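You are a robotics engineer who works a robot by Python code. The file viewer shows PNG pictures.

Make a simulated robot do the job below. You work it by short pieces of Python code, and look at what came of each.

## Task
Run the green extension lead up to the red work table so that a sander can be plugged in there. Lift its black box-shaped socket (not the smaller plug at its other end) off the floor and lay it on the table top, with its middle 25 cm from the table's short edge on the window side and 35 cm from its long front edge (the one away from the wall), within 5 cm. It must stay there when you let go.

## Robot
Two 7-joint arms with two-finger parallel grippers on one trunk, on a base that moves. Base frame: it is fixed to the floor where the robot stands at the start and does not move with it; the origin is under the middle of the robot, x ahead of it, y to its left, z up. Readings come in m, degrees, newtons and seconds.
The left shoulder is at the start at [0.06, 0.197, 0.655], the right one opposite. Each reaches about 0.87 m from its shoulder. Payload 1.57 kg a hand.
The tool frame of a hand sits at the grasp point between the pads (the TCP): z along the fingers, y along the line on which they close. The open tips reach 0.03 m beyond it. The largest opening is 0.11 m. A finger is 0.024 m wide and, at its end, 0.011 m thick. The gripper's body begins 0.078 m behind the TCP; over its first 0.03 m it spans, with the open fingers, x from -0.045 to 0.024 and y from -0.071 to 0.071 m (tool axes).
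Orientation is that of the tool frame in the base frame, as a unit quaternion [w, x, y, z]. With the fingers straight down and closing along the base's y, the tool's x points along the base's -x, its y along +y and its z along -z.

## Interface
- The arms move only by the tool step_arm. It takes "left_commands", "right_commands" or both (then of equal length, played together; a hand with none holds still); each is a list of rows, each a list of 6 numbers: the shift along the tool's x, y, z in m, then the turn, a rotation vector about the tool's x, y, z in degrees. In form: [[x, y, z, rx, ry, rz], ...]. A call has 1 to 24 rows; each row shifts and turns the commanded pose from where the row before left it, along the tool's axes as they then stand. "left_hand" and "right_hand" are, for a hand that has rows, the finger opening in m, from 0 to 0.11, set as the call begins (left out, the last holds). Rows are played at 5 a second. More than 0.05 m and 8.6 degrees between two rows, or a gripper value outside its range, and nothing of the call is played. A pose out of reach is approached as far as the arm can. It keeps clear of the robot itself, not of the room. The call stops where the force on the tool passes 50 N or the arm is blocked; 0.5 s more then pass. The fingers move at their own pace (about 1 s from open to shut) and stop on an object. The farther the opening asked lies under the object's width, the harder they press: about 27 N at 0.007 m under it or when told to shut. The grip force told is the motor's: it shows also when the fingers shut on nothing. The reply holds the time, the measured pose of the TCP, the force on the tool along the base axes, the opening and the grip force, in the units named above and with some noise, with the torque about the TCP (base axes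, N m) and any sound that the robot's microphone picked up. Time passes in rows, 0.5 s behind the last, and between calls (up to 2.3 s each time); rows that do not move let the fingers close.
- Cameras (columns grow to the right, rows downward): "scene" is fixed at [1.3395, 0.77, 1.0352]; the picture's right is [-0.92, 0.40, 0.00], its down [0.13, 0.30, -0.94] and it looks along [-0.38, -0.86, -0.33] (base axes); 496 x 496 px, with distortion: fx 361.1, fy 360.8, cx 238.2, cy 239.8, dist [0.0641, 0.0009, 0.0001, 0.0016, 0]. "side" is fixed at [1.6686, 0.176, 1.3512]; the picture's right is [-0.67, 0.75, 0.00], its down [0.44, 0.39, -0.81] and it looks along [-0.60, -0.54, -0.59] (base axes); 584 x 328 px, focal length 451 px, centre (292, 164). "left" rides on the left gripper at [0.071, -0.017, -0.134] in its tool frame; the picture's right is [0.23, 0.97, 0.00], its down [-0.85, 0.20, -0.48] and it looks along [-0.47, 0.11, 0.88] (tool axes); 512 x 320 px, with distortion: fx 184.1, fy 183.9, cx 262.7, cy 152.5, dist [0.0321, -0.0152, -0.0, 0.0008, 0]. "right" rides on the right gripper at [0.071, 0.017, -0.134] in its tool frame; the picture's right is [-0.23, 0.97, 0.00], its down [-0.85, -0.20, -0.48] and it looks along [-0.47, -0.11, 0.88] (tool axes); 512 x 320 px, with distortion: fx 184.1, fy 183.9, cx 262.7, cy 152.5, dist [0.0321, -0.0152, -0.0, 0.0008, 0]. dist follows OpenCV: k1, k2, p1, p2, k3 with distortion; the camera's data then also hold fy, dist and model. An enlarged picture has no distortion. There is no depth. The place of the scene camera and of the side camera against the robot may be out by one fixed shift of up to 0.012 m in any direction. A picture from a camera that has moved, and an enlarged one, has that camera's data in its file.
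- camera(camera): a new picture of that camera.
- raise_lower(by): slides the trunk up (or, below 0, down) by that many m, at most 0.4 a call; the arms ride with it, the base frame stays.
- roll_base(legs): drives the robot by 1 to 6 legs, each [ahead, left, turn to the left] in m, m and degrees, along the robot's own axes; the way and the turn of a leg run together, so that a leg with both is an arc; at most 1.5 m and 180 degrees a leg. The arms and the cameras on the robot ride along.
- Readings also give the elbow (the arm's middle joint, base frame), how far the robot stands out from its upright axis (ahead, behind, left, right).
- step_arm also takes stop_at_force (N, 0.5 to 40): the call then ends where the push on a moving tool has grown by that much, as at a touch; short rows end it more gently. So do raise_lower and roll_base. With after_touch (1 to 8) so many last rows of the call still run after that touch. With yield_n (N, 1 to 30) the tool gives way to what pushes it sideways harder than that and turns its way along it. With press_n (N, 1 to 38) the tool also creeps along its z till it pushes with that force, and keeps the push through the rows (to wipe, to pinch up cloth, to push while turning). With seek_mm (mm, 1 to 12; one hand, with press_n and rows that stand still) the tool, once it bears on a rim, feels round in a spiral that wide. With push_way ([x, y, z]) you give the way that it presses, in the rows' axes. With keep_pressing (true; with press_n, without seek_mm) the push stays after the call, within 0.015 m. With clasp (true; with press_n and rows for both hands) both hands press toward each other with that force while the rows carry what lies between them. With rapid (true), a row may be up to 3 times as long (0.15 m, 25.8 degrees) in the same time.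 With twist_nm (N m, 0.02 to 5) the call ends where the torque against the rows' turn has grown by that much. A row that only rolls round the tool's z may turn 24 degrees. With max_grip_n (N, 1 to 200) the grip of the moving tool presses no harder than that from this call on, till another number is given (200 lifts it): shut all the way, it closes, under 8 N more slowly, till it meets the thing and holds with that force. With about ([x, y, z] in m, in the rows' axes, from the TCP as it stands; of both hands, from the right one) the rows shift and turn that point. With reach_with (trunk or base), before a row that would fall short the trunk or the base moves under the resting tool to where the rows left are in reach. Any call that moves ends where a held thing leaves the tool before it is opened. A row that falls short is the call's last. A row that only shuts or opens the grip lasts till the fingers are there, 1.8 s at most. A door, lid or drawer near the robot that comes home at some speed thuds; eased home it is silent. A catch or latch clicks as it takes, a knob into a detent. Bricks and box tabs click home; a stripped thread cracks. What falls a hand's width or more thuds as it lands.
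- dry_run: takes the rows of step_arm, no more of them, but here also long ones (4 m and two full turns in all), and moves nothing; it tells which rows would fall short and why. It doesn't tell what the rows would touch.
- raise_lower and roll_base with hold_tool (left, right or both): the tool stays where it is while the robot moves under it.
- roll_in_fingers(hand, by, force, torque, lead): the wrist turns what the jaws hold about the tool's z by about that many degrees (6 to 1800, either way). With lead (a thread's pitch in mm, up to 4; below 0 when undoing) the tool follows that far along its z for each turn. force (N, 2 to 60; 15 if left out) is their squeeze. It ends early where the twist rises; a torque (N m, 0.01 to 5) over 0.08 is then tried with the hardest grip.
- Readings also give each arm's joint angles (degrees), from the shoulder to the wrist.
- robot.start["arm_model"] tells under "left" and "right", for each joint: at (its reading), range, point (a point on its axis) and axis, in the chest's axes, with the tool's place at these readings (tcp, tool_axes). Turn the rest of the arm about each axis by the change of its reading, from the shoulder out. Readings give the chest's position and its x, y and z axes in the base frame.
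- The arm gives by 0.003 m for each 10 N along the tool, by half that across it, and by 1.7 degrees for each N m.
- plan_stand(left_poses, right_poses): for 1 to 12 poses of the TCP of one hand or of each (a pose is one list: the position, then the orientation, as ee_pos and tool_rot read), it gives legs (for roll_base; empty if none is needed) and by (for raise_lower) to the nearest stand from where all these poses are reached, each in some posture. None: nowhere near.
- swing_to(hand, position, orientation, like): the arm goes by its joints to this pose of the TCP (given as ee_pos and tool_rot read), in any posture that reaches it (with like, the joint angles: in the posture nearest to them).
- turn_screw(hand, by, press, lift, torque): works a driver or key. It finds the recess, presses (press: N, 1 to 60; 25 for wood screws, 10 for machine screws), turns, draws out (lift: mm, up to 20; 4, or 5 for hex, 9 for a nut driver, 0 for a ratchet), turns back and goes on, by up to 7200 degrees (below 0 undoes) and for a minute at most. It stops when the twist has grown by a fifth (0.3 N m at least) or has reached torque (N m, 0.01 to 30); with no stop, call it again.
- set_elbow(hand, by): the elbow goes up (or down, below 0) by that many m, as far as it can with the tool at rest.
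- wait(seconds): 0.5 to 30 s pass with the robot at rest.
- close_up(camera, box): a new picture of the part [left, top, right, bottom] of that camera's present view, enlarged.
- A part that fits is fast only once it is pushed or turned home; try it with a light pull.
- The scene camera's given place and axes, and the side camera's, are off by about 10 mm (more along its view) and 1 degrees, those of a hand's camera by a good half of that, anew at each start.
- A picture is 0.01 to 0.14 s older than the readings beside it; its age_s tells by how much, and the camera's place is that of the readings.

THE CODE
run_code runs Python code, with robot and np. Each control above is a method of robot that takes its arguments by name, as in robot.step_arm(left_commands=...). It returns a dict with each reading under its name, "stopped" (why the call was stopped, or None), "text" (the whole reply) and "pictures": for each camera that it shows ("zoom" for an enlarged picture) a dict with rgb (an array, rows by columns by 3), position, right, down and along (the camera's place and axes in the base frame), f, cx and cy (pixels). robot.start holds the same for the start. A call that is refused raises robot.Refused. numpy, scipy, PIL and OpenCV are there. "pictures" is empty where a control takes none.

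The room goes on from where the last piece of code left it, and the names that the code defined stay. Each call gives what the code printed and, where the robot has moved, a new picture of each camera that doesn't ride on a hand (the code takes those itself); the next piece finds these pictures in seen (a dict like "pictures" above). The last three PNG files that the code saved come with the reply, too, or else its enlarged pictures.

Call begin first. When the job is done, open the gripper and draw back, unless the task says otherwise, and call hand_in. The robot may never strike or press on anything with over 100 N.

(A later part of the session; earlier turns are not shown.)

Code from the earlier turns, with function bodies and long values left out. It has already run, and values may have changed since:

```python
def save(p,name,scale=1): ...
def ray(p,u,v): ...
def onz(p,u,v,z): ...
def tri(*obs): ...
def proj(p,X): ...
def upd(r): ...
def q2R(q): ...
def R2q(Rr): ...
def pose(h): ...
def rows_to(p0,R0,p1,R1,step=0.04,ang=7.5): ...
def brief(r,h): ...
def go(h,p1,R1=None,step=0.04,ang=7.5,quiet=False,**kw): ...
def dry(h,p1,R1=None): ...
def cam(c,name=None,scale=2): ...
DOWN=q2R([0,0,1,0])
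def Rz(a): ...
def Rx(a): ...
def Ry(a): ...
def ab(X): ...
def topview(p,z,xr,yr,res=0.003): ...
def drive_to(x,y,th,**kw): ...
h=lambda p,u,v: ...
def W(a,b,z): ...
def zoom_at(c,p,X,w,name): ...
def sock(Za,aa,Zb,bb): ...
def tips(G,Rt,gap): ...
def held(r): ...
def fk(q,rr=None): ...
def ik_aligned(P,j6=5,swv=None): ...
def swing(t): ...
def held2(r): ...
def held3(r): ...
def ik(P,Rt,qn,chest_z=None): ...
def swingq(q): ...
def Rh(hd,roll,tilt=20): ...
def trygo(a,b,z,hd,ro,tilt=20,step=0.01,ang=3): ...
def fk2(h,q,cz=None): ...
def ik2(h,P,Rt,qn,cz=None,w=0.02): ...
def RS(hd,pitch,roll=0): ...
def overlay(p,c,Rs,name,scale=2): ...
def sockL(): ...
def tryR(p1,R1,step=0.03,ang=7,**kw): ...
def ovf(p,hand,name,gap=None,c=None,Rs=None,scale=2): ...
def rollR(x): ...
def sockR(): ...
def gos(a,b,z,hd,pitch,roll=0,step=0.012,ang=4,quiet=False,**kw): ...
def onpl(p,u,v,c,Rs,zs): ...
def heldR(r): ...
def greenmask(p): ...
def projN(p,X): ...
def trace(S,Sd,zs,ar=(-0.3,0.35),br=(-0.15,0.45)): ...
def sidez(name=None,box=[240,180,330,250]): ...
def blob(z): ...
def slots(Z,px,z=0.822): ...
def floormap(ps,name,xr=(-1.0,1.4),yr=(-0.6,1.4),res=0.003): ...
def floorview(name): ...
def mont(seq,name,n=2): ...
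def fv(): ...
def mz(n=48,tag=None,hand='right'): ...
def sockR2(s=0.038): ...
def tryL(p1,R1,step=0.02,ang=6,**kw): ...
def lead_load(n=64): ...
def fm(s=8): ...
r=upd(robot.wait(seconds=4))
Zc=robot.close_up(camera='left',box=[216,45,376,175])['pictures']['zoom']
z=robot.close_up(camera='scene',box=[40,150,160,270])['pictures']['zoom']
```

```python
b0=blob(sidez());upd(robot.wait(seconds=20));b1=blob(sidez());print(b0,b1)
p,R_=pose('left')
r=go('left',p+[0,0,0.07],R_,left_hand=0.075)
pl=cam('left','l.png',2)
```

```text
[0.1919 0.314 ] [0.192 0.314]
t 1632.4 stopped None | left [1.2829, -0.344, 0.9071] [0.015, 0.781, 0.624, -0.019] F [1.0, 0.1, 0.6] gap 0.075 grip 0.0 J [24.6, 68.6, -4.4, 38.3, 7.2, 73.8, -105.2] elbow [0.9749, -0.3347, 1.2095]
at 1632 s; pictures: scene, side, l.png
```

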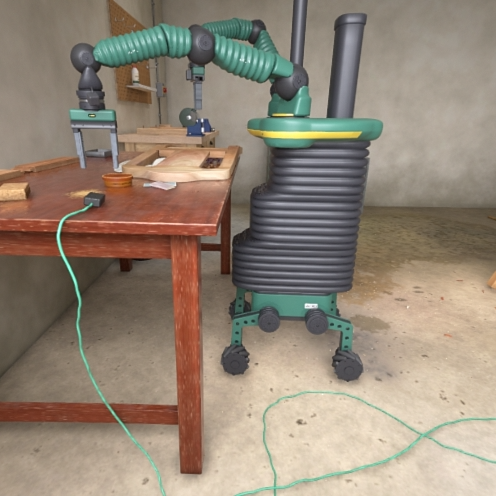

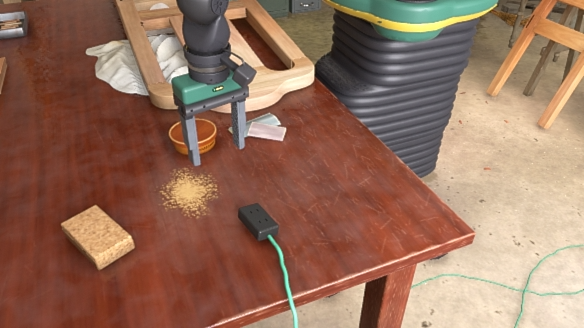

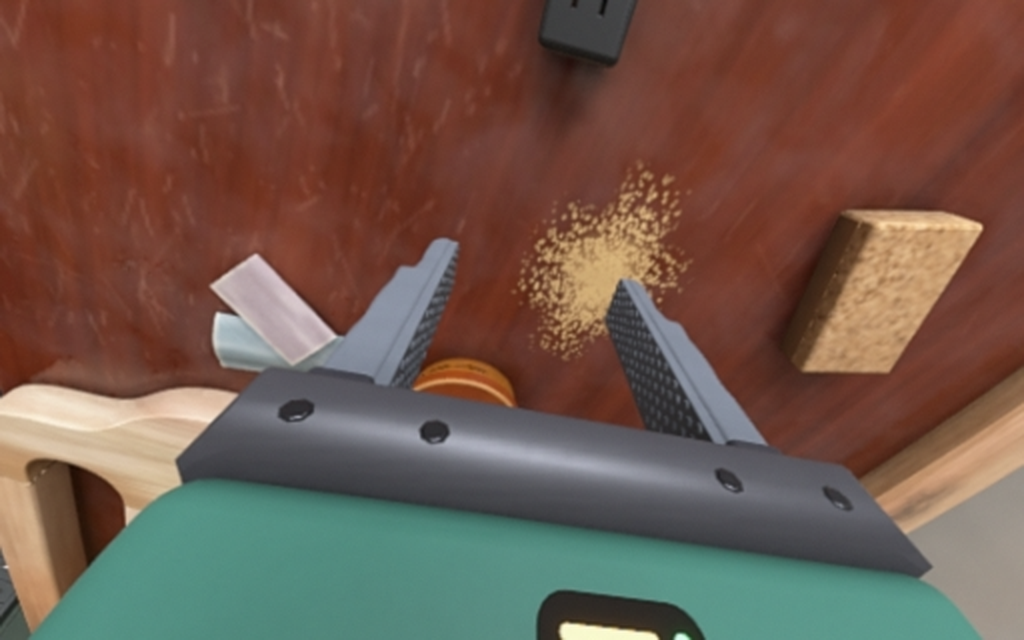

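```python
print(tryL(W(0.2,0.28,1.0),Rz(-110)*Ry(15)*DOWN))
print(tryL(W(-0.07,0.17,1.02),Rz(-115)*Ry(30)*DOWN))
F1=cam('left','l.png',2)
```

```text
t 1634.5 stopped None | left [1.2442, -0.2399, 1.0017] [-0.075, 0.812, 0.569, 0.106] F [-0.2, 0.2, -1.5] gap 0.075 grip 0.1 J [21.6, 46.8, -14.6, 65.6, -3.2, 62.0, -113.8] elbow [0.92, -0.345, 1.3168]
True
t 1638.0 stopped None | left [1.2612, 0.0482, 1.0189] [-0.137, 0.816, 0.518, 0.218] F [0.0, -0.7, -0.6] gap 0.075 grip 0.1 J [48.4, 61.1, -13.9, 38.3, -6.8, 57.2, -139.2] elbow [0.9348, -0.2141, 1.2427]
True
at 1638 s; pictures: scene, side, l.png
```

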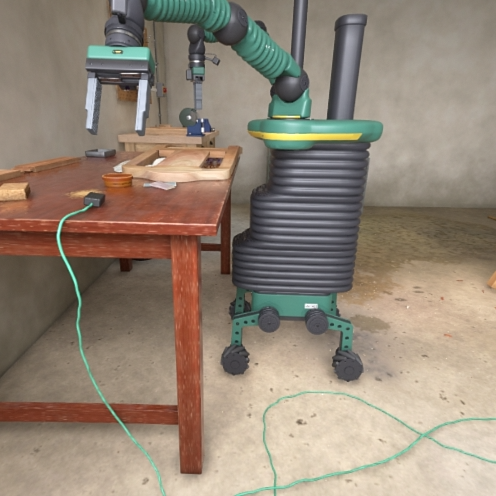

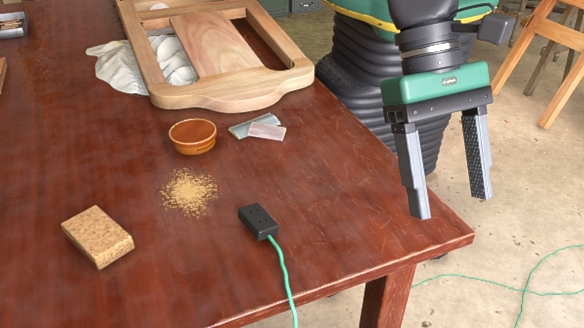

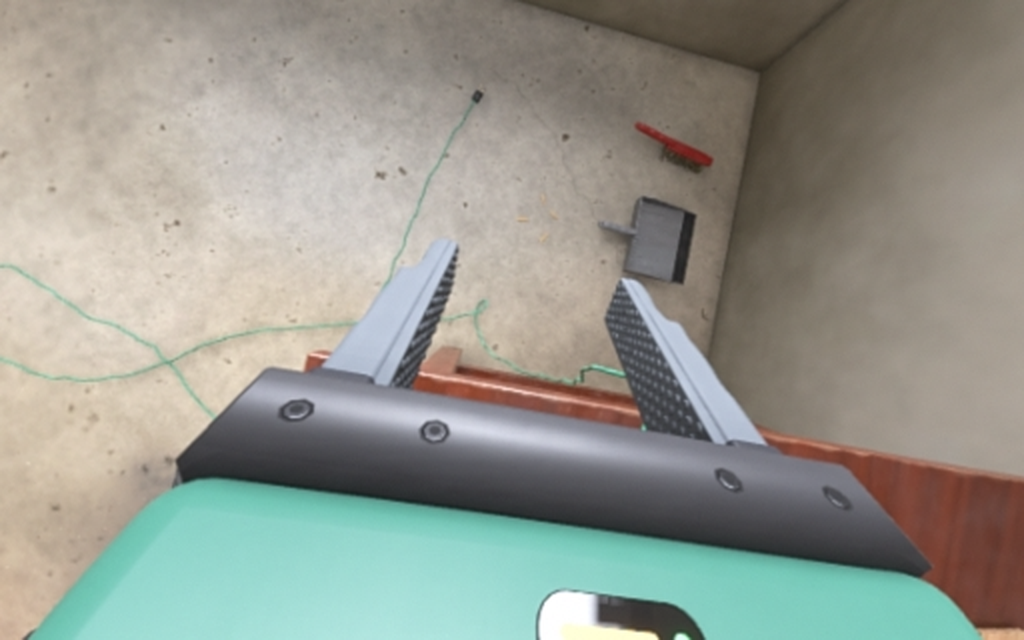

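```python
F1z=robot.close_up(camera='left',box=[200,125,330,205])['pictures']['zoom'];save(F1z,'f.png',2)
for u,v in [(478,96),(483,302),(475,315),(485,345),(400,322),(270,330)]:
    print((u,v),ab(onz(F1,u/2,v/2,0.005)))
```

```text
(478, 96) [-0.7178  0.0134]
(483, 302) [-0.0872  0.1529]
(475, 315) [-0.0423  0.1364]
(485, 345) [0.0442 0.1853]
(400, 322) [ 0.0218 -0.0819]
(270, 330) [ 0.113  -0.4354]
at 1638 s; pictures: f.png
```

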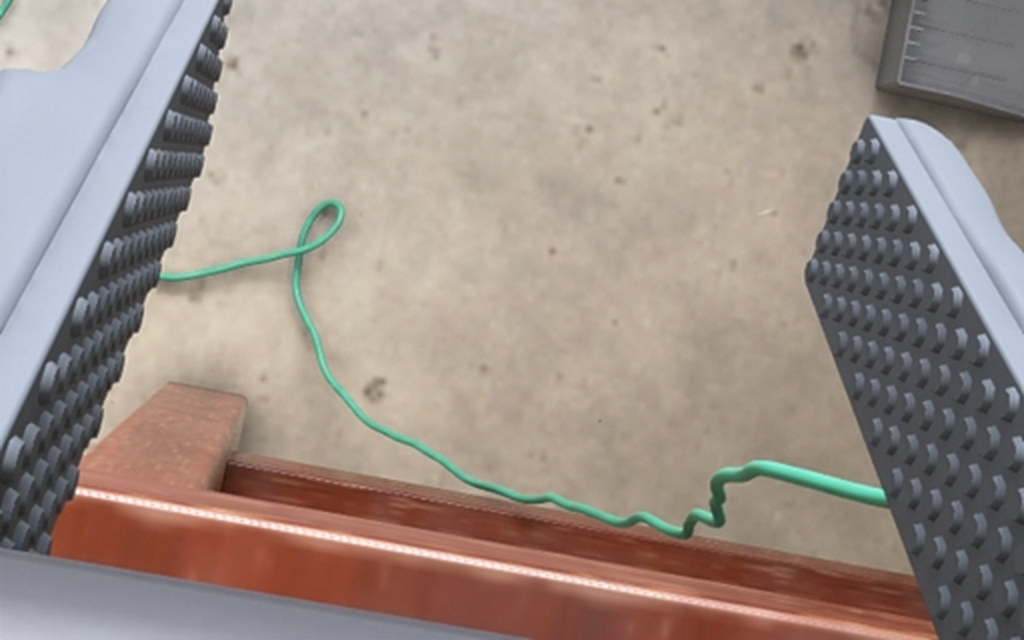

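```python
print(tryL(W(0.12,0.26,0.98),Rz(-108)*Ry(18)*DOWN))
print(tryL(W(0.165,0.327,0.885),Rz(-102)*Ry(15)*DOWN))
pl=cam('left')
Zd=zoom_at('left',pl,W(0.162,0.327,0.82),130,'zb.png')
```

```text
t 1640.7 stopped None | left [1.2646, -0.1593, 0.9811] [-0.096, 0.797, 0.582, 0.129] F [0.6, 0.2, -0.4] gap 0.075 grip 0.2 J [28.7, 54.5, -15.8, 55.4, -3.8, 62.2, -117.1] elbow [0.9461, -0.3096, 1.2772]
True
t 1642.6 stopped None | left [1.3054, -0.2291, 0.8831] [-0.078, 0.771, 0.624, 0.102] F [-0.2, 0.4, 0.1] gap 0.075 grip 0.0 J [26.5, 75.8, -13.7, 29.9, -0.9, 70.2, -105.0] elbow [0.984, -0.3208, 1.1682]
True
at 1643 s; pictures: scene, side, zb.png
```

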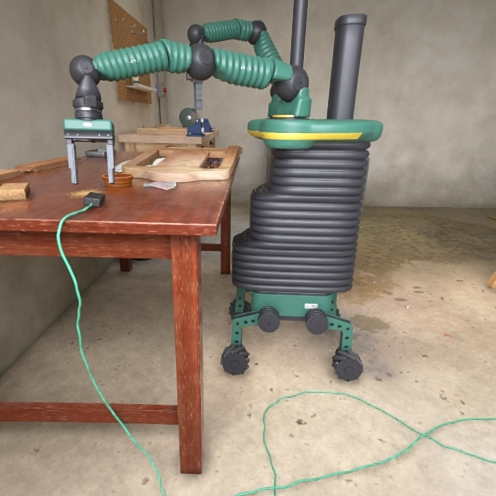

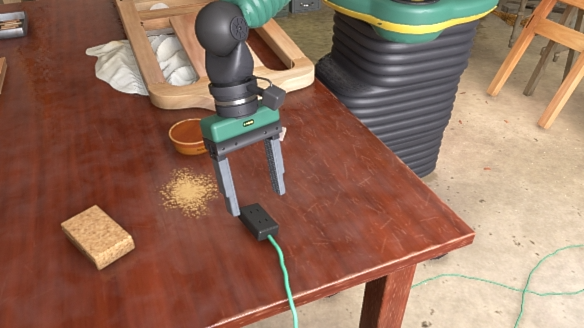

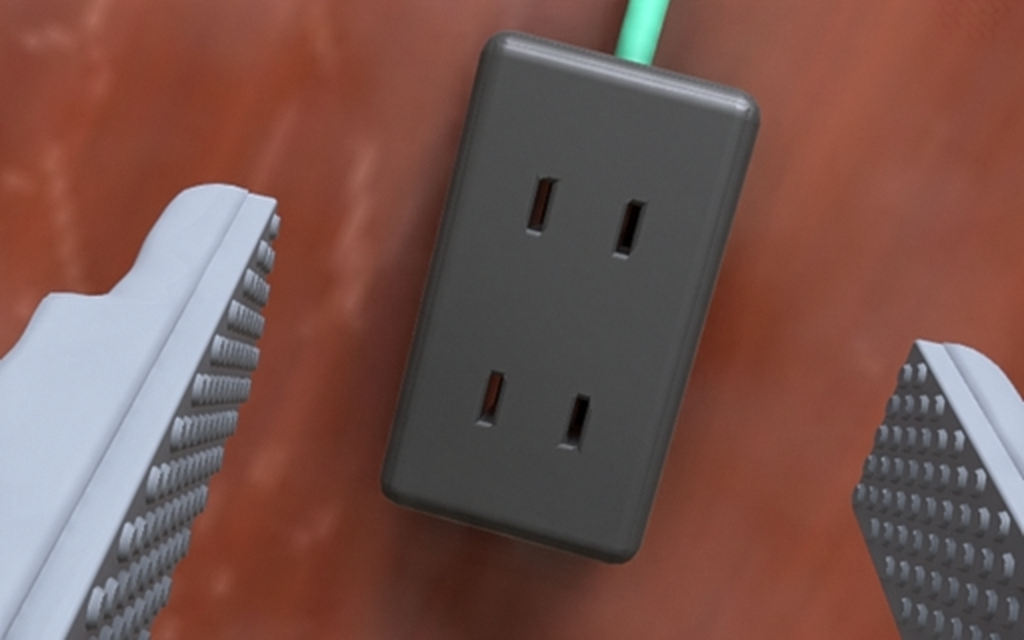

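```python
c2,hd=slots(Zd,[(542,205),(629,229),(491,399),(575,422)])
GL=Ry(15)*DOWN; oL=np.array([0.007,0,0.0255]); hd0=hd+1.0
Rs=RS(hd0,0);p1=c2+Rs.apply(oL);print(p1,ab(p1))
r=go('left',p1+[0,0,0.03],Rs*GL,step=0.01,left_hand=0.062)
r=go('left',p1,Rs*GL,step=0.004,stop_at_force=6)
Zc=robot.close_up(camera='left',box=[206,75,366,185])['pictures']['zoom'];save(Zc,'zb.png',2)
```

```text
spacing 0.0293 0.013 hd -104.2 raw [0.1572 0.3321] corrected [0.1605 0.3264]
[ 1.3049 -0.2318  0.8365] [0.1674 0.3278]
t 1643.5 stopped None | left [1.3049, -0.2312, 0.8662] [-0.082, 0.777, 0.617, 0.098] F [0.2, -0.6, -0.3] gap 0.0619 grip 0.1 J [26.5, 78.3, -13.5, 28.1, -1.2, 70.0, -105.6] elbow [0.9877, -0.3208, 1.1506]
t 1645.4 stopped None | left [1.3041, -0.2325, 0.8372] [-0.08, 0.776, 0.617, 0.103] F [-0.5, -0.4, 0.1] gap 0.0619 grip 0.0 J [26.2, 80.6, -13.5, 28.9, -1.4, 66.5, -104.6] elbow [0.9841, -0.3238, 1.1409]
at 1645 s; pictures: scene, side, zb.png
```

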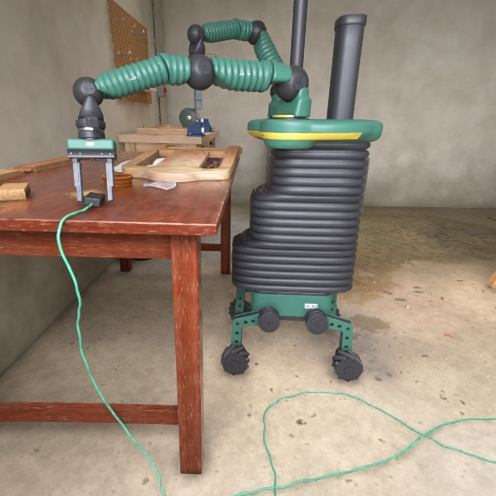

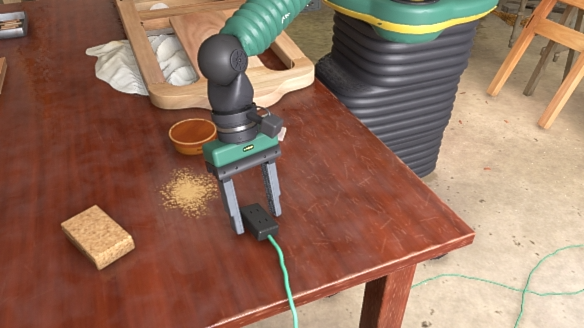

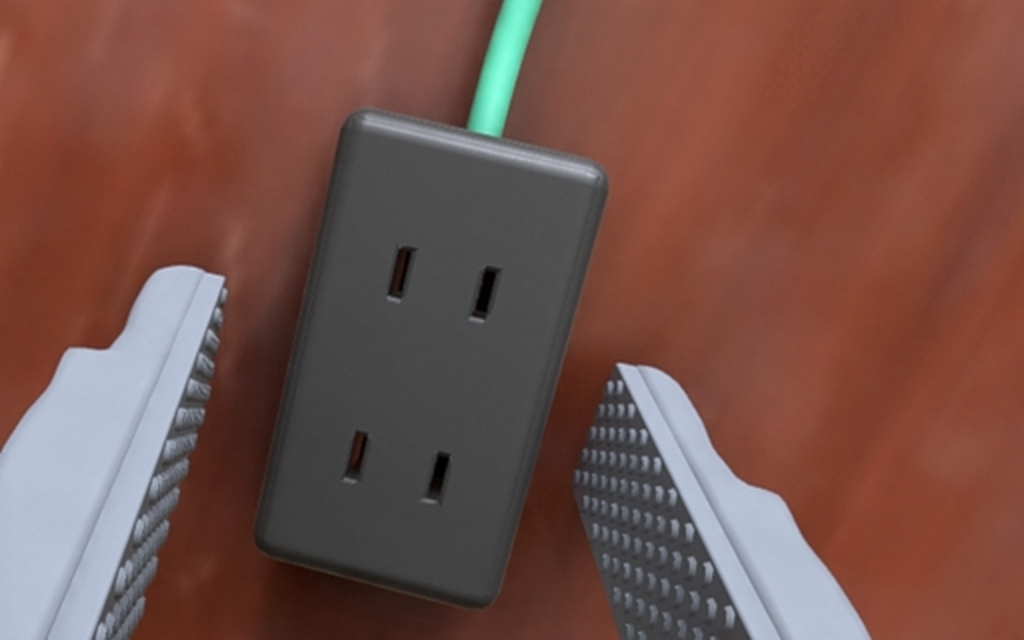

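```python
c2,hd=slots(Zc,[(401,273),(485,294),(357,456),(438,478)])
r=upd(robot.step_arm(left_commands=[[0,0,0,0,0,0]]*6,left_hand=0.0));brief(r,'left');print(held(r))
p,R_=pose('left');Rs=R_*GL.inv();print(Rs.as_euler('ZYX',degrees=True));o=Rs.inv().apply(p-c2);print(o)
oL=np.array([o[0],0,p[2]-0.811]);c,_=sockL();a0,b0=ab(c);print(a0,b0)
if held(r):
    print(gos(a0,b0,0.8145,Rs.as_euler('ZYX',degrees=True)[0],0,step=0.002))
    lead_load(96)
    print(Rs.inv().apply(fm(30)))
```

```text
spacing 0.0295 0.0133 hd -103.8 raw [0.1577 0.3318] corrected [0.161  0.3261]
t 1647.2 stopped None | left [1.3045, -0.2324, 0.8371] [-0.079, 0.777, 0.616, 0.105] F [0.1, 0.1, 0.4] gap 0.0414 grip 26.8 J [26.2, 80.5, -13.5, 29.2, -1.4, 66.2, -104.7] elbow [0.9841, -0.3238, 1.1409]
False
[-103.2352    0.093     0.3776]
[0.0072 0.0003 0.0261]
0.16091983039875213 0.32641976314320476
at 1647 s; pictures: scene, side
```

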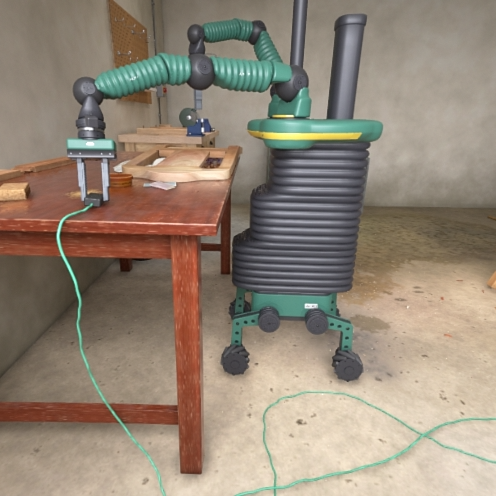

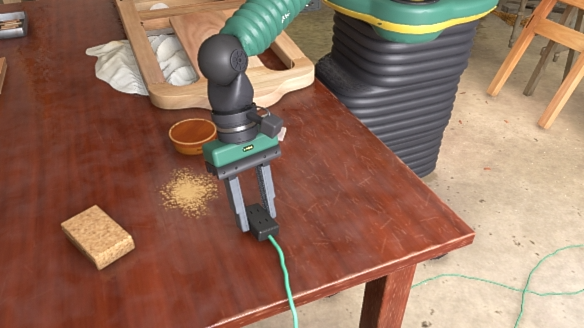

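```python
Zc=robot.close_up(camera='left',box=[206,75,366,185])['pictures']['zoom'];save(Zc,'zb.png',2)
z=robot.close_up(camera='scene',box=[55,160,135,240])['pictures']['zoom'];save(z,'sc.png',2)
r=upd(robot.wait(seconds=1));brief(r,'left')
```

```text
t 1648.2 stopped None | left [1.3044, -0.2325, 0.8371] [-0.08, 0.777, 0.616, 0.104] F [-0.5, -0.3, 0.0] gap 0.0414 grip 26.6 J [26.2, 80.5, -13.5, 29.1, -1.4, 66.3, -104.7] elbow [0.9841, -0.3238, 1.1409]
at 1648 s; pictures: scene, side, zb.png, sc.png
```

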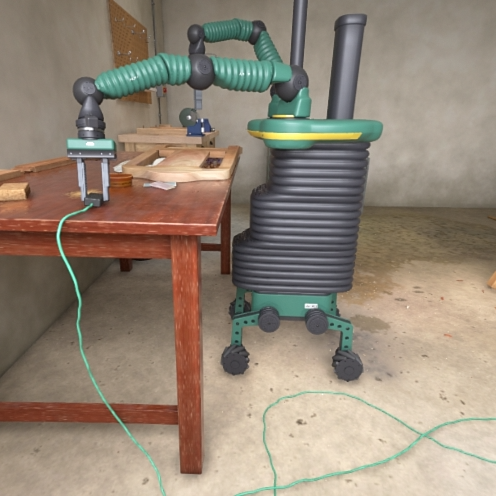

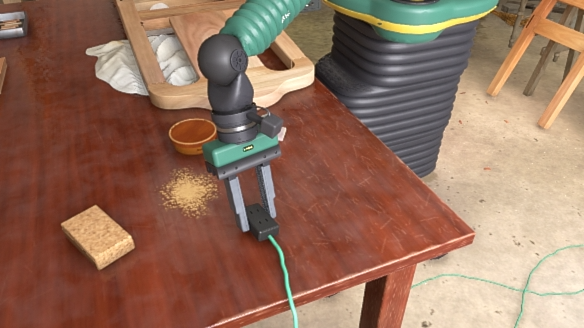

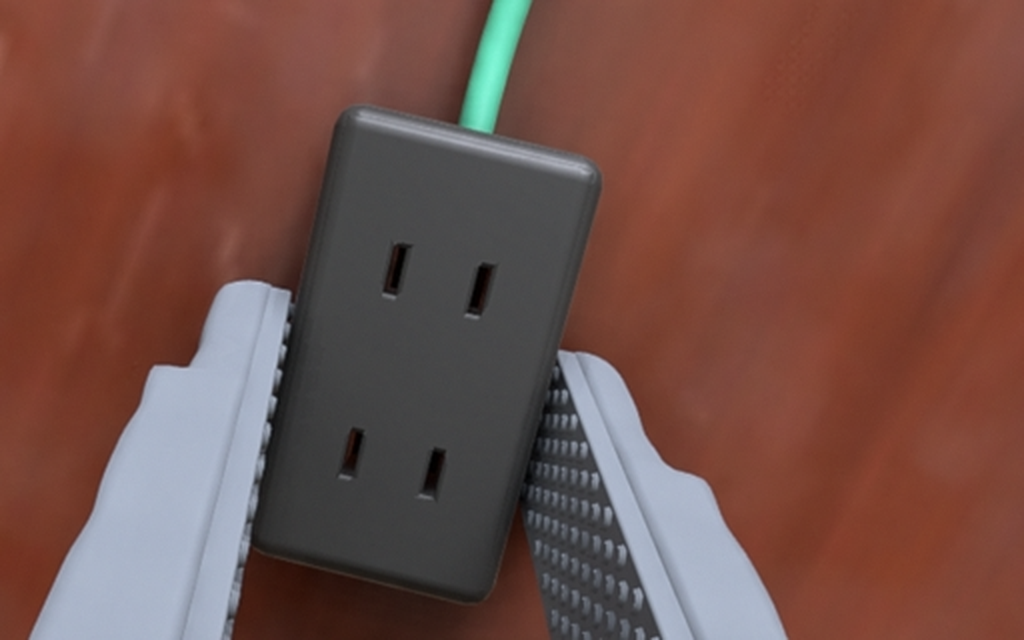

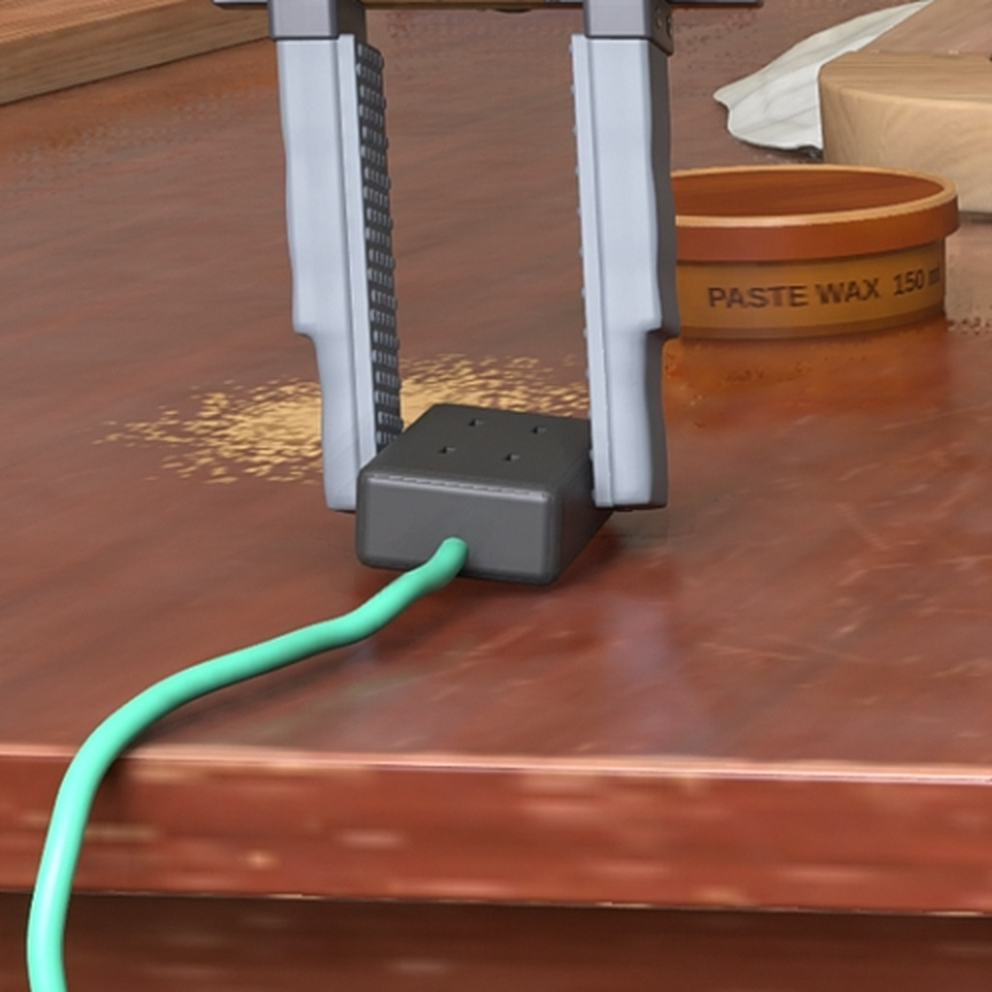

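```python
r=upd(robot.step_arm(left_commands=[[0,0,0,0,0,0]]*4,left_hand=0.054))
Rs=RS(-103.2,0,5);c=W(a0,b0,0.8115)
r=go('left',c+Rs.apply([0.0072,0,0.0245]),Rs*GL,step=0.003,ang=2,stop_at_force=6)
r=upd(robot.step_arm(left_commands=[[0,0,0,0,0,0]]*6,left_hand=0.0));brief(r,'left');print(held(r))
Zc=robot.close_up(camera='left',box=[206,75,366,185])['pictures']['zoom'];save(Zc,'zb.png',2)
z=robot.close_up(camera='scene',box=[55,160,135,240])['pictures']['zoom'];save(z,'sc.png',2)
```

```text
t 1650.4 stopped None | left [1.3025, -0.2316, 0.8364] [-0.05, 0.772, 0.62, 0.129] F [-0.2, 0.1, -0.6] gap 0.0543 grip 0.0 J [24.9, 72.5, -13.2, 46.4, -1.1, 52.8, -103.9] elbow [0.9784, -0.3313, 1.1848]
t 1651.9 stopped None | left [1.3026, -0.2313, 0.8365] [-0.046, 0.773, 0.62, 0.13] F [0.9, 0.8, -0.3] gap 0.0404 grip 26.7 J [25.0, 72.0, -13.1, 47.3, -1.0, 52.0, -104.0] elbow [0.978, -0.3282, 1.1888]
True
at 1652 s; pictures: scene, side, zb.png, sc.png
```

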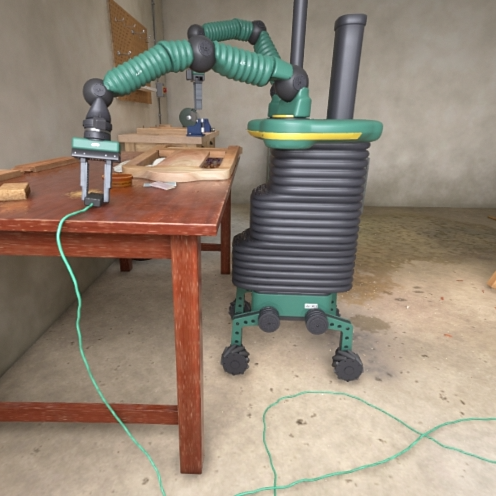

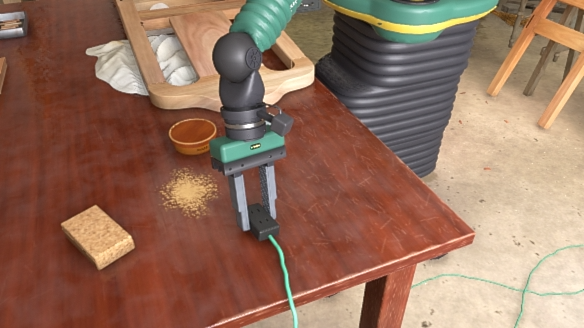

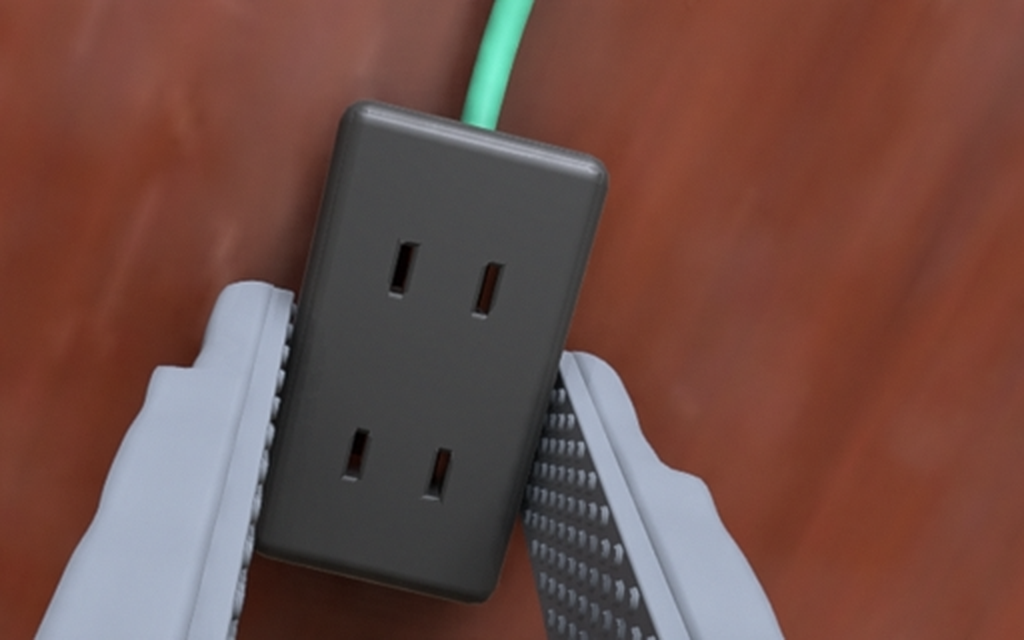

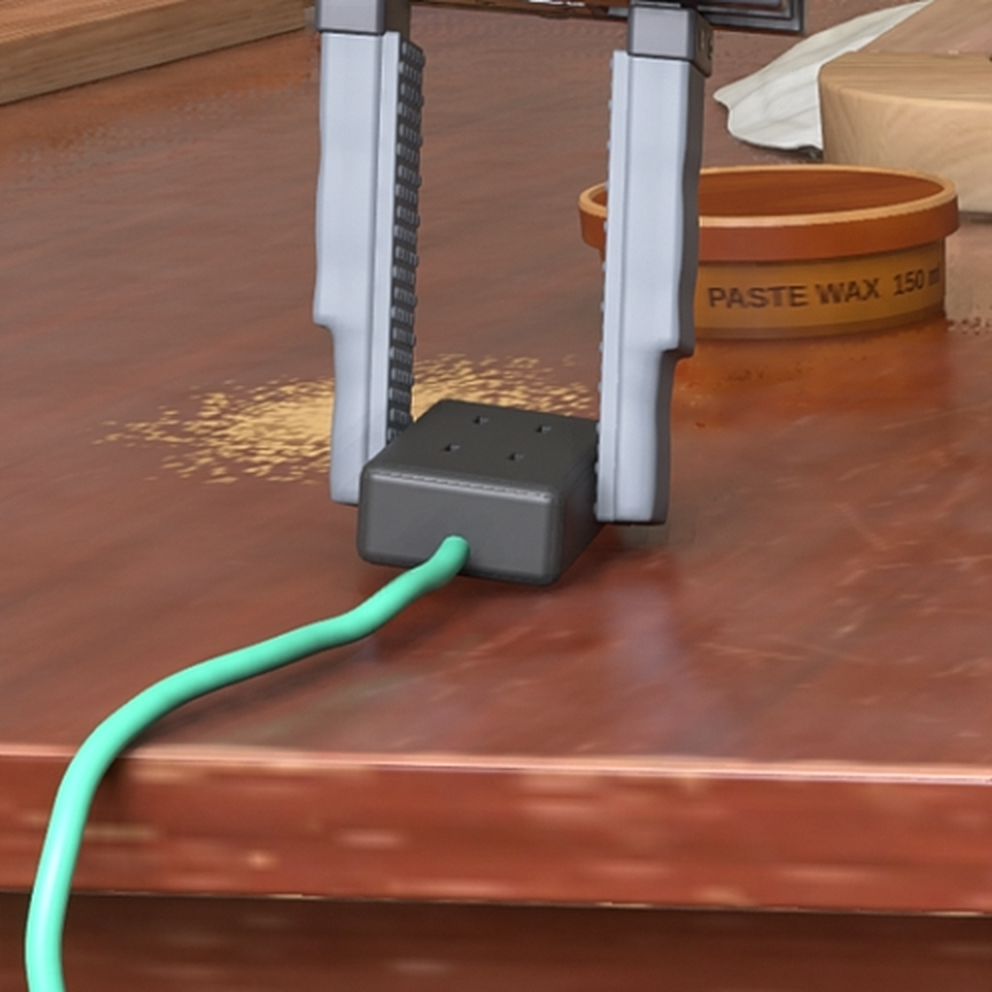

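```python
r=upd(robot.step_arm(left_commands=[[0,0,0,0,0,0]]*4,left_hand=0.05))
Rs=RS(-103.2,0,8);c=W(a0,b0,0.8125)
r=go('left',c+Rs.apply([0.0072,0,0.0215]),Rs*GL,step=0.003,ang=2,stop_at_force=6)
z=robot.close_up(camera='scene',box=[55,160,135,240])['pictures']['zoom'];save(z,'sc0.png',2)
r=upd(robot.step_arm(left_commands=[[0,0,0,0,0,0]]*6,left_hand=0.0));brief(r,'left');print(held(r))
Zc=robot.close_up(camera='left',box=[206,75,366,185])['pictures']['zoom'];save(Zc,'zb.png',2)
z=robot.close_up(camera='scene',box=[55,160,135,240])['pictures']['zoom'];save(z,'sc.png',2)
```

```text
t 1654.2 stopped None | left [1.3013, -0.232, 0.8366] [-0.031, 0.77, 0.62, 0.146] F [1.0, 1.5, 6.0] gap 0.0503 grip 0.1 J [24.6, 69.2, -13.0, 53.6, -0.9, 46.0, -103.7] elbow [0.9752, -0.3333, 1.2035]
t 1655.8 stopped None | left [1.3013, -0.233, 0.8361] [-0.033, 0.77, 0.62, 0.147] F [-0.9, 0.2, 3.0] gap 0.039 grip 26.8 J [24.4, 69.5, -13.1, 53.2, -1.0, 46.4, -103.6] elbow [0.9766, -0.3341, 1.2005]
True
at 1656 s; pictures: scene, side, sc0.png, zb.png, sc.png
```

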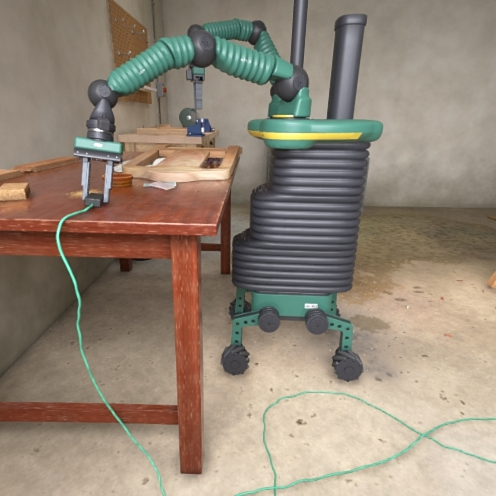

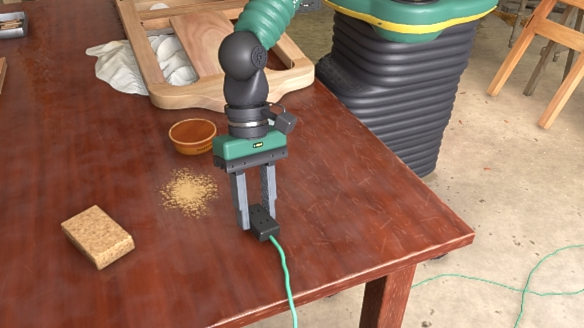

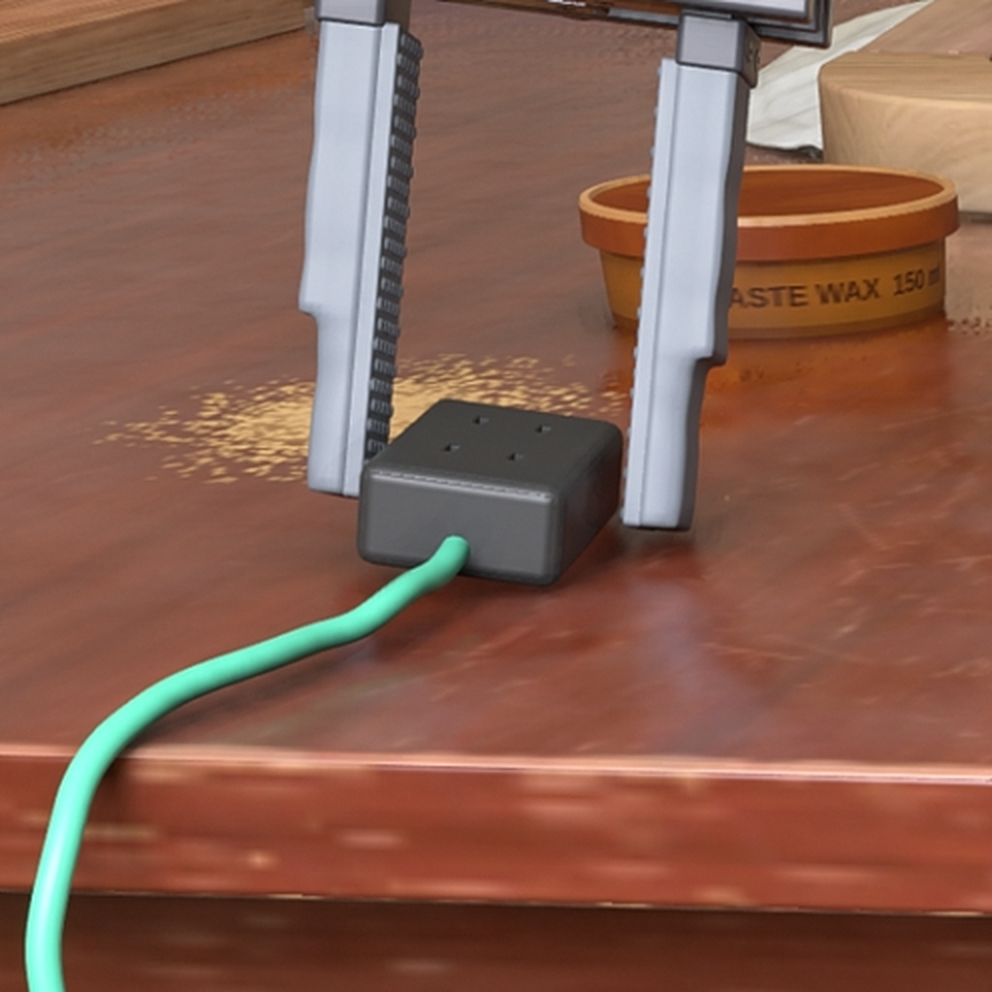

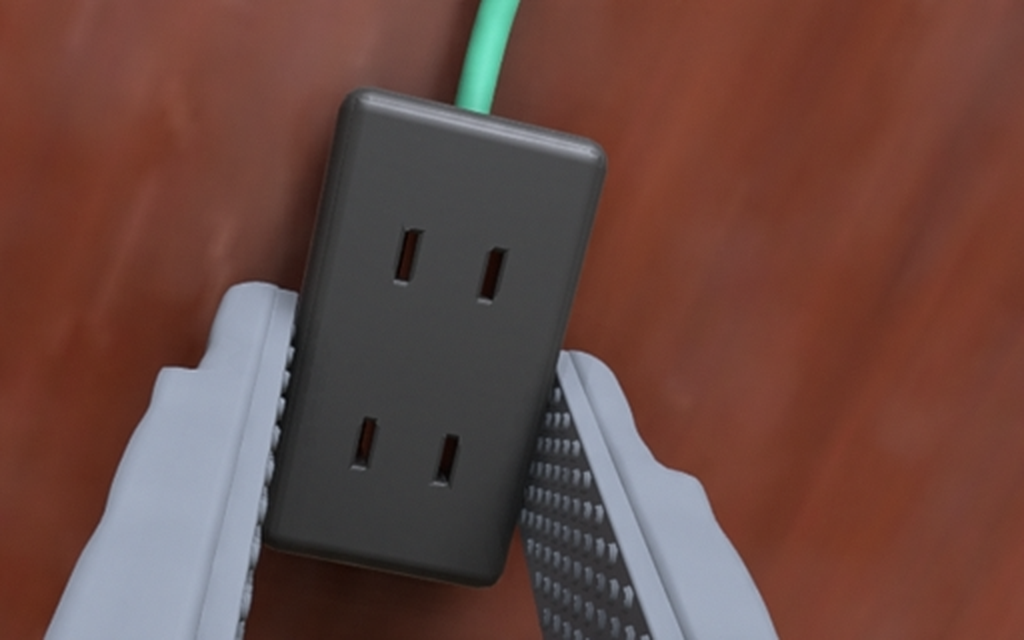

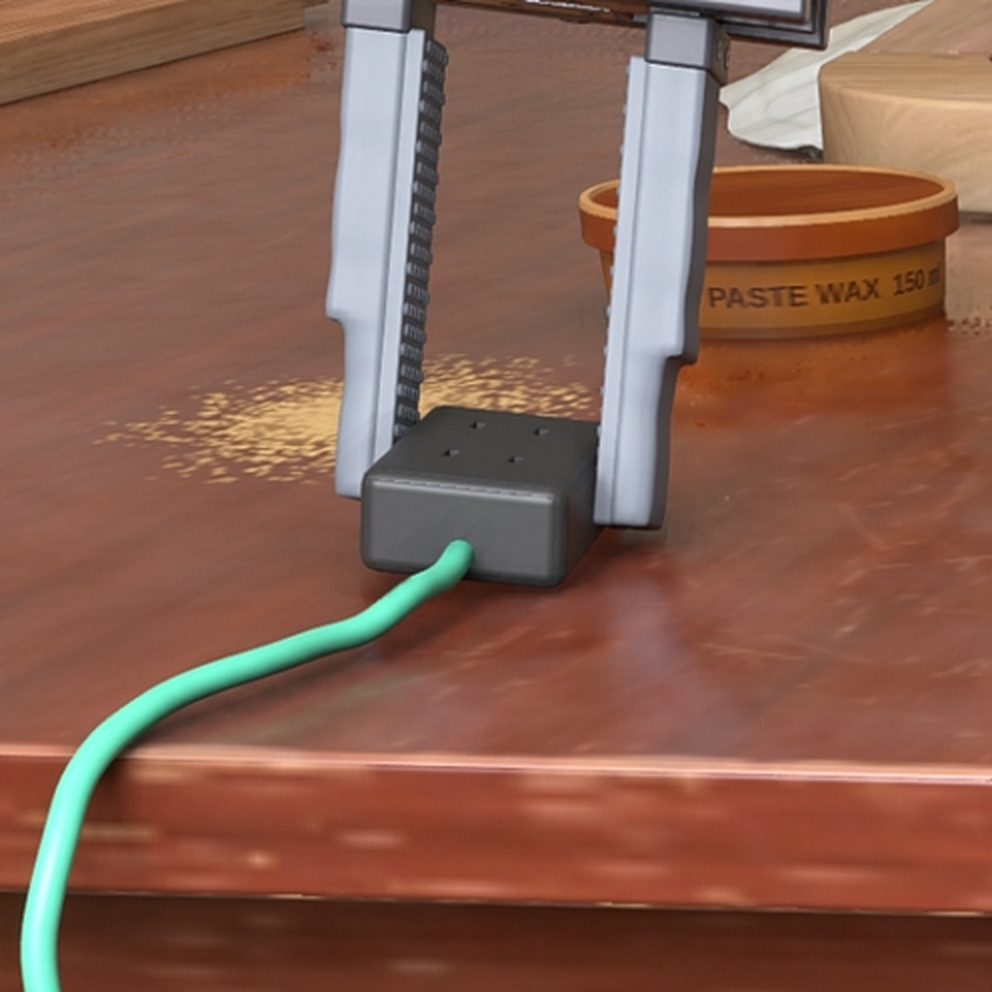

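```python
p,R_=pose('left');Rs=R_*GL.inv();print(Rs.as_euler('ZYX',degrees=True))
oL=np.array([0.009,0,0.0236]);c,_=sockL();a0,b0=ab(c);print(a0,b0,c)
print(gos(a0,b0,0.8155,-103.2,0,4,step=0.002))
lead_load(96)
print(RS(-103.2,0).inv().apply(fm(30)))
z=robot.close_up(camera='scene',box=[55,160,135,240])['pictures']['zoom'];save(z,'sc.png',2)
```

```text
[-103.2729    0.6373    7.5545]
0.1602375436338625 0.32623713961934275 [ 1.3064 -0.2247  0.8128]
t 1656.7 stopped None | left [1.3032, -0.2313, 0.8362] [-0.05, 0.773, 0.62, 0.125] F [-0.3, 0.2, -0.6] gap 0.039 grip 26.7 J [25.3, 72.8, -12.8, 45.4, -1.1, 53.7, -104.3] elbow [0.9793, -0.3273, 1.1838]
True
L M tool [-0.0101  0.0022  0.008 ] +- 0.002 F [ 0.16  0.14 -0.42] other [-0.0001 -0.     -0.0006]
about centre, socket axes: M [ 0.0055  0.0019 -0.0095] F [-0.18  0.09 -0.43]
[-0.2387  0.0981 -0.39  ]
at 1736 s; pictures: scene, side, sc.png
```

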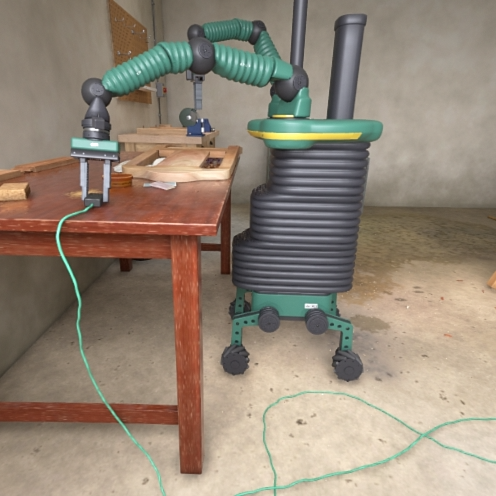

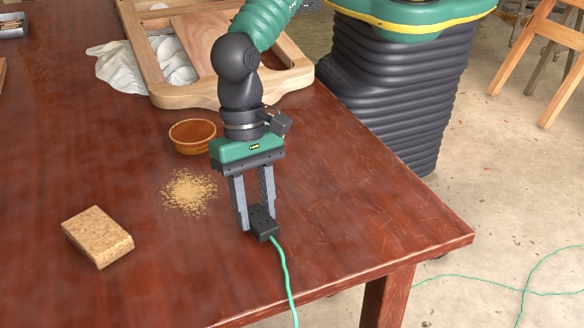

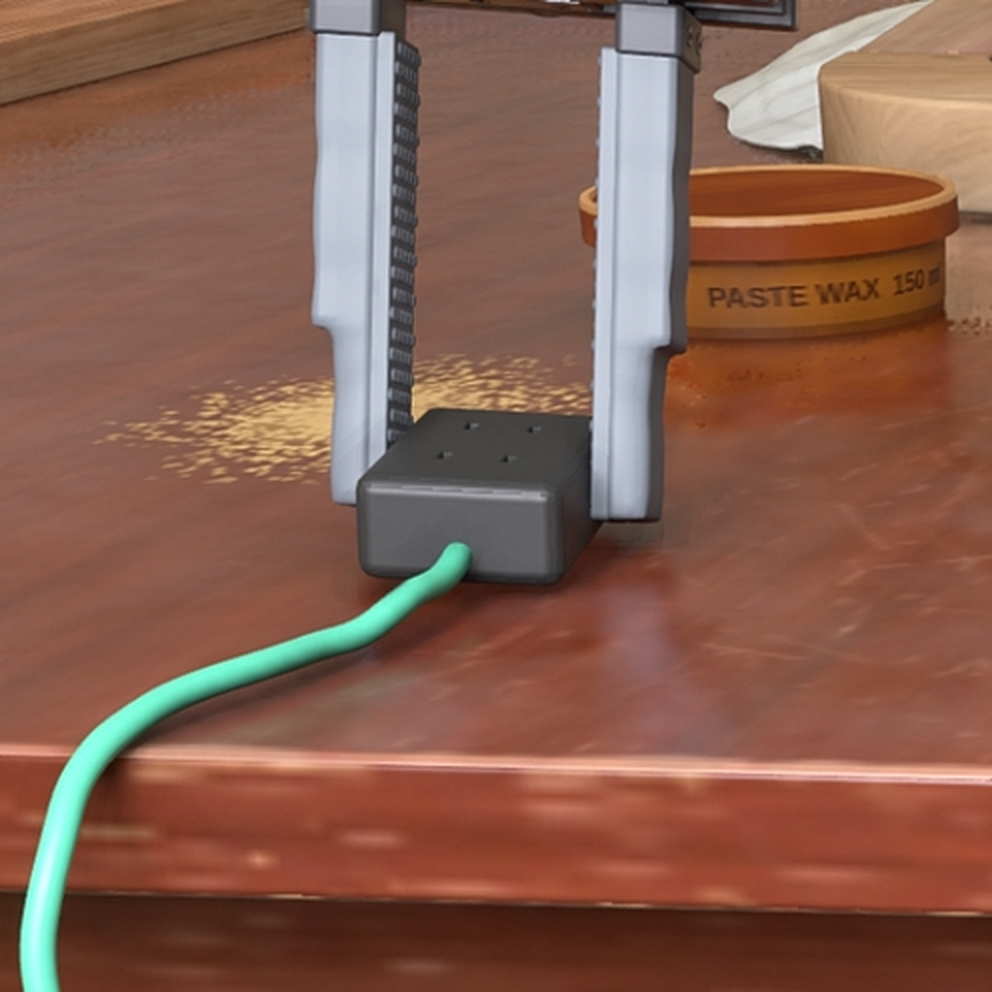

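```python
for a in [0.160,0.155,0.150,0.145]:
    b=0.326-(0.16-a)*0.1
    ok=gos(a,b,0.8155,-106,0,1,step=0.002,ang=2,quiet=True)
    F=fm(30);Fs=RS(-106,0).inv().apply(F);print(round(a,3),round(b,3),ok,np.round(Fs,2),ab(sockL()[0]),sockL()[0][2])
    if not ok: break
z=robot.close_up(camera='scene',box=[40,150,160,270])['pictures']['zoom'];save(z,'sc.png',2)
```

```text
0.16 0.326 True [-0.09 -0.02 -0.4 ] [0.16   0.3257] 0.8157816961104892
0.155 0.326 True [ 0.14 -0.1  -0.43] [0.1553 0.3269] 0.8154644343655766
0.15 0.325 True [ 0.1 -0.  -0.4] [0.1503 0.3237] 0.814425874911074
0.145 0.325 True [ 0.02 -0.02 -0.41] [0.1448 0.3249] 0.8178308496059097
at 1860 s; pictures: scene, side, sc.png
```

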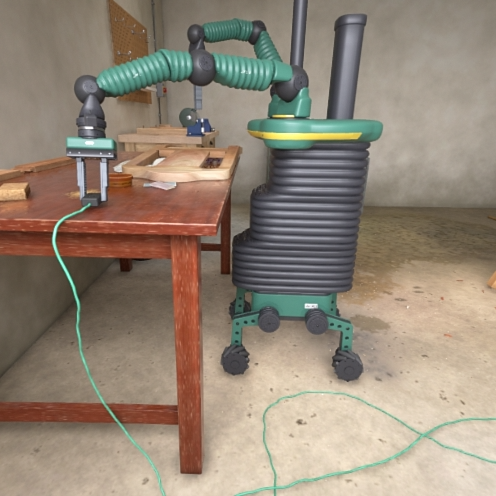

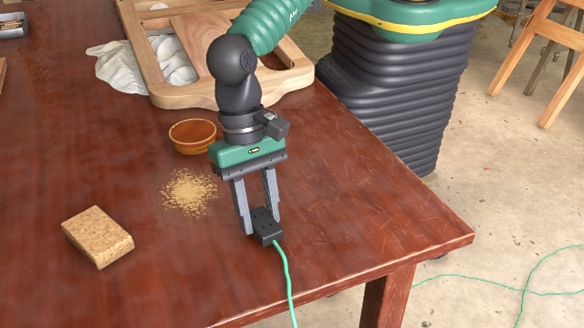

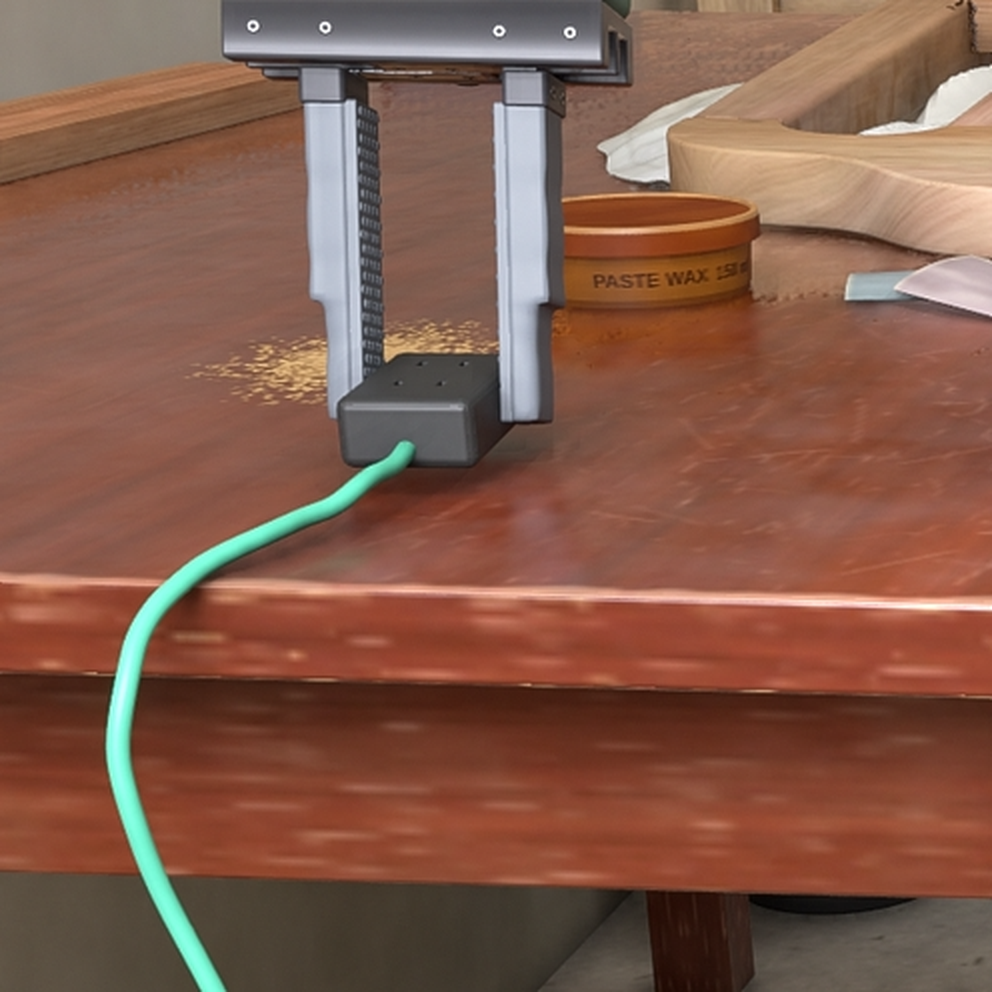

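```python
ok=gos(0.32,0.375,0.817,-106,0,0,step=0.004,ang=2,quiet=True);print(ok)
z=sidez('s0.png',[180,140,400,328]);
prof2=[]
for a in np.arange(0.30,0.1999,-0.01):
    b=0.375-(0.32-a)*0.1
    ok=gos(a,b,0.815,-108,0,0,step=0.002,ang=2,quiet=True)
    F=fm(24);Fs=RS(-108,0).inv().apply(F);prof2.append((a,Fs));print(round(a,3),round(b,3),ok,np.round(Fs,2),ab(sockL()[0]))
    if abs(a-0.25)<1e-6: z=sidez('s1.png',[180,140,400,328]);
    if not ok: break
z=robot.close_up(camera='scene',box=[40,150,160,270])['pictures']['zoom'];save(z,'sc.png',2)
```

```text
True
0.3 0.373 True [-0.31 -0.06 -0.39] [0.3009 0.3747]
0.29 0.372 True [-0.21 -0.03 -0.43] [0.2895 0.3712]
0.28 0.371 True [-0.11  0.08 -0.28] [0.2803 0.3711]
0.27 0.37 True [-0.11 -0.11 -0.47] [0.2694 0.3711]
0.26 0.369 True [-0.12 -0.01 -0.45] [0.2606 0.3679]
0.25 0.368 True [-0.17  0.03 -0.34] [0.2505 0.3687]
0.24 0.367 True [-0.24 -0.04 -0.4 ] [0.24   0.3659]
0.23 0.366 True [-0.24 -0.03 -0.38] [0.228  0.3657]
0.22 0.365 True [-0.29 -0.05 -0.43] [0.2204 0.3662]
0.21 0.364 True [-0.26 -0.02 -0.42] [0.2091 0.3632]
0.2 0.363 True [-0.3   0.01 -0.42] [0.203  0.3623]
at 2153 s; pictures: scene, side, s0.png, s1.png, sc.png
```

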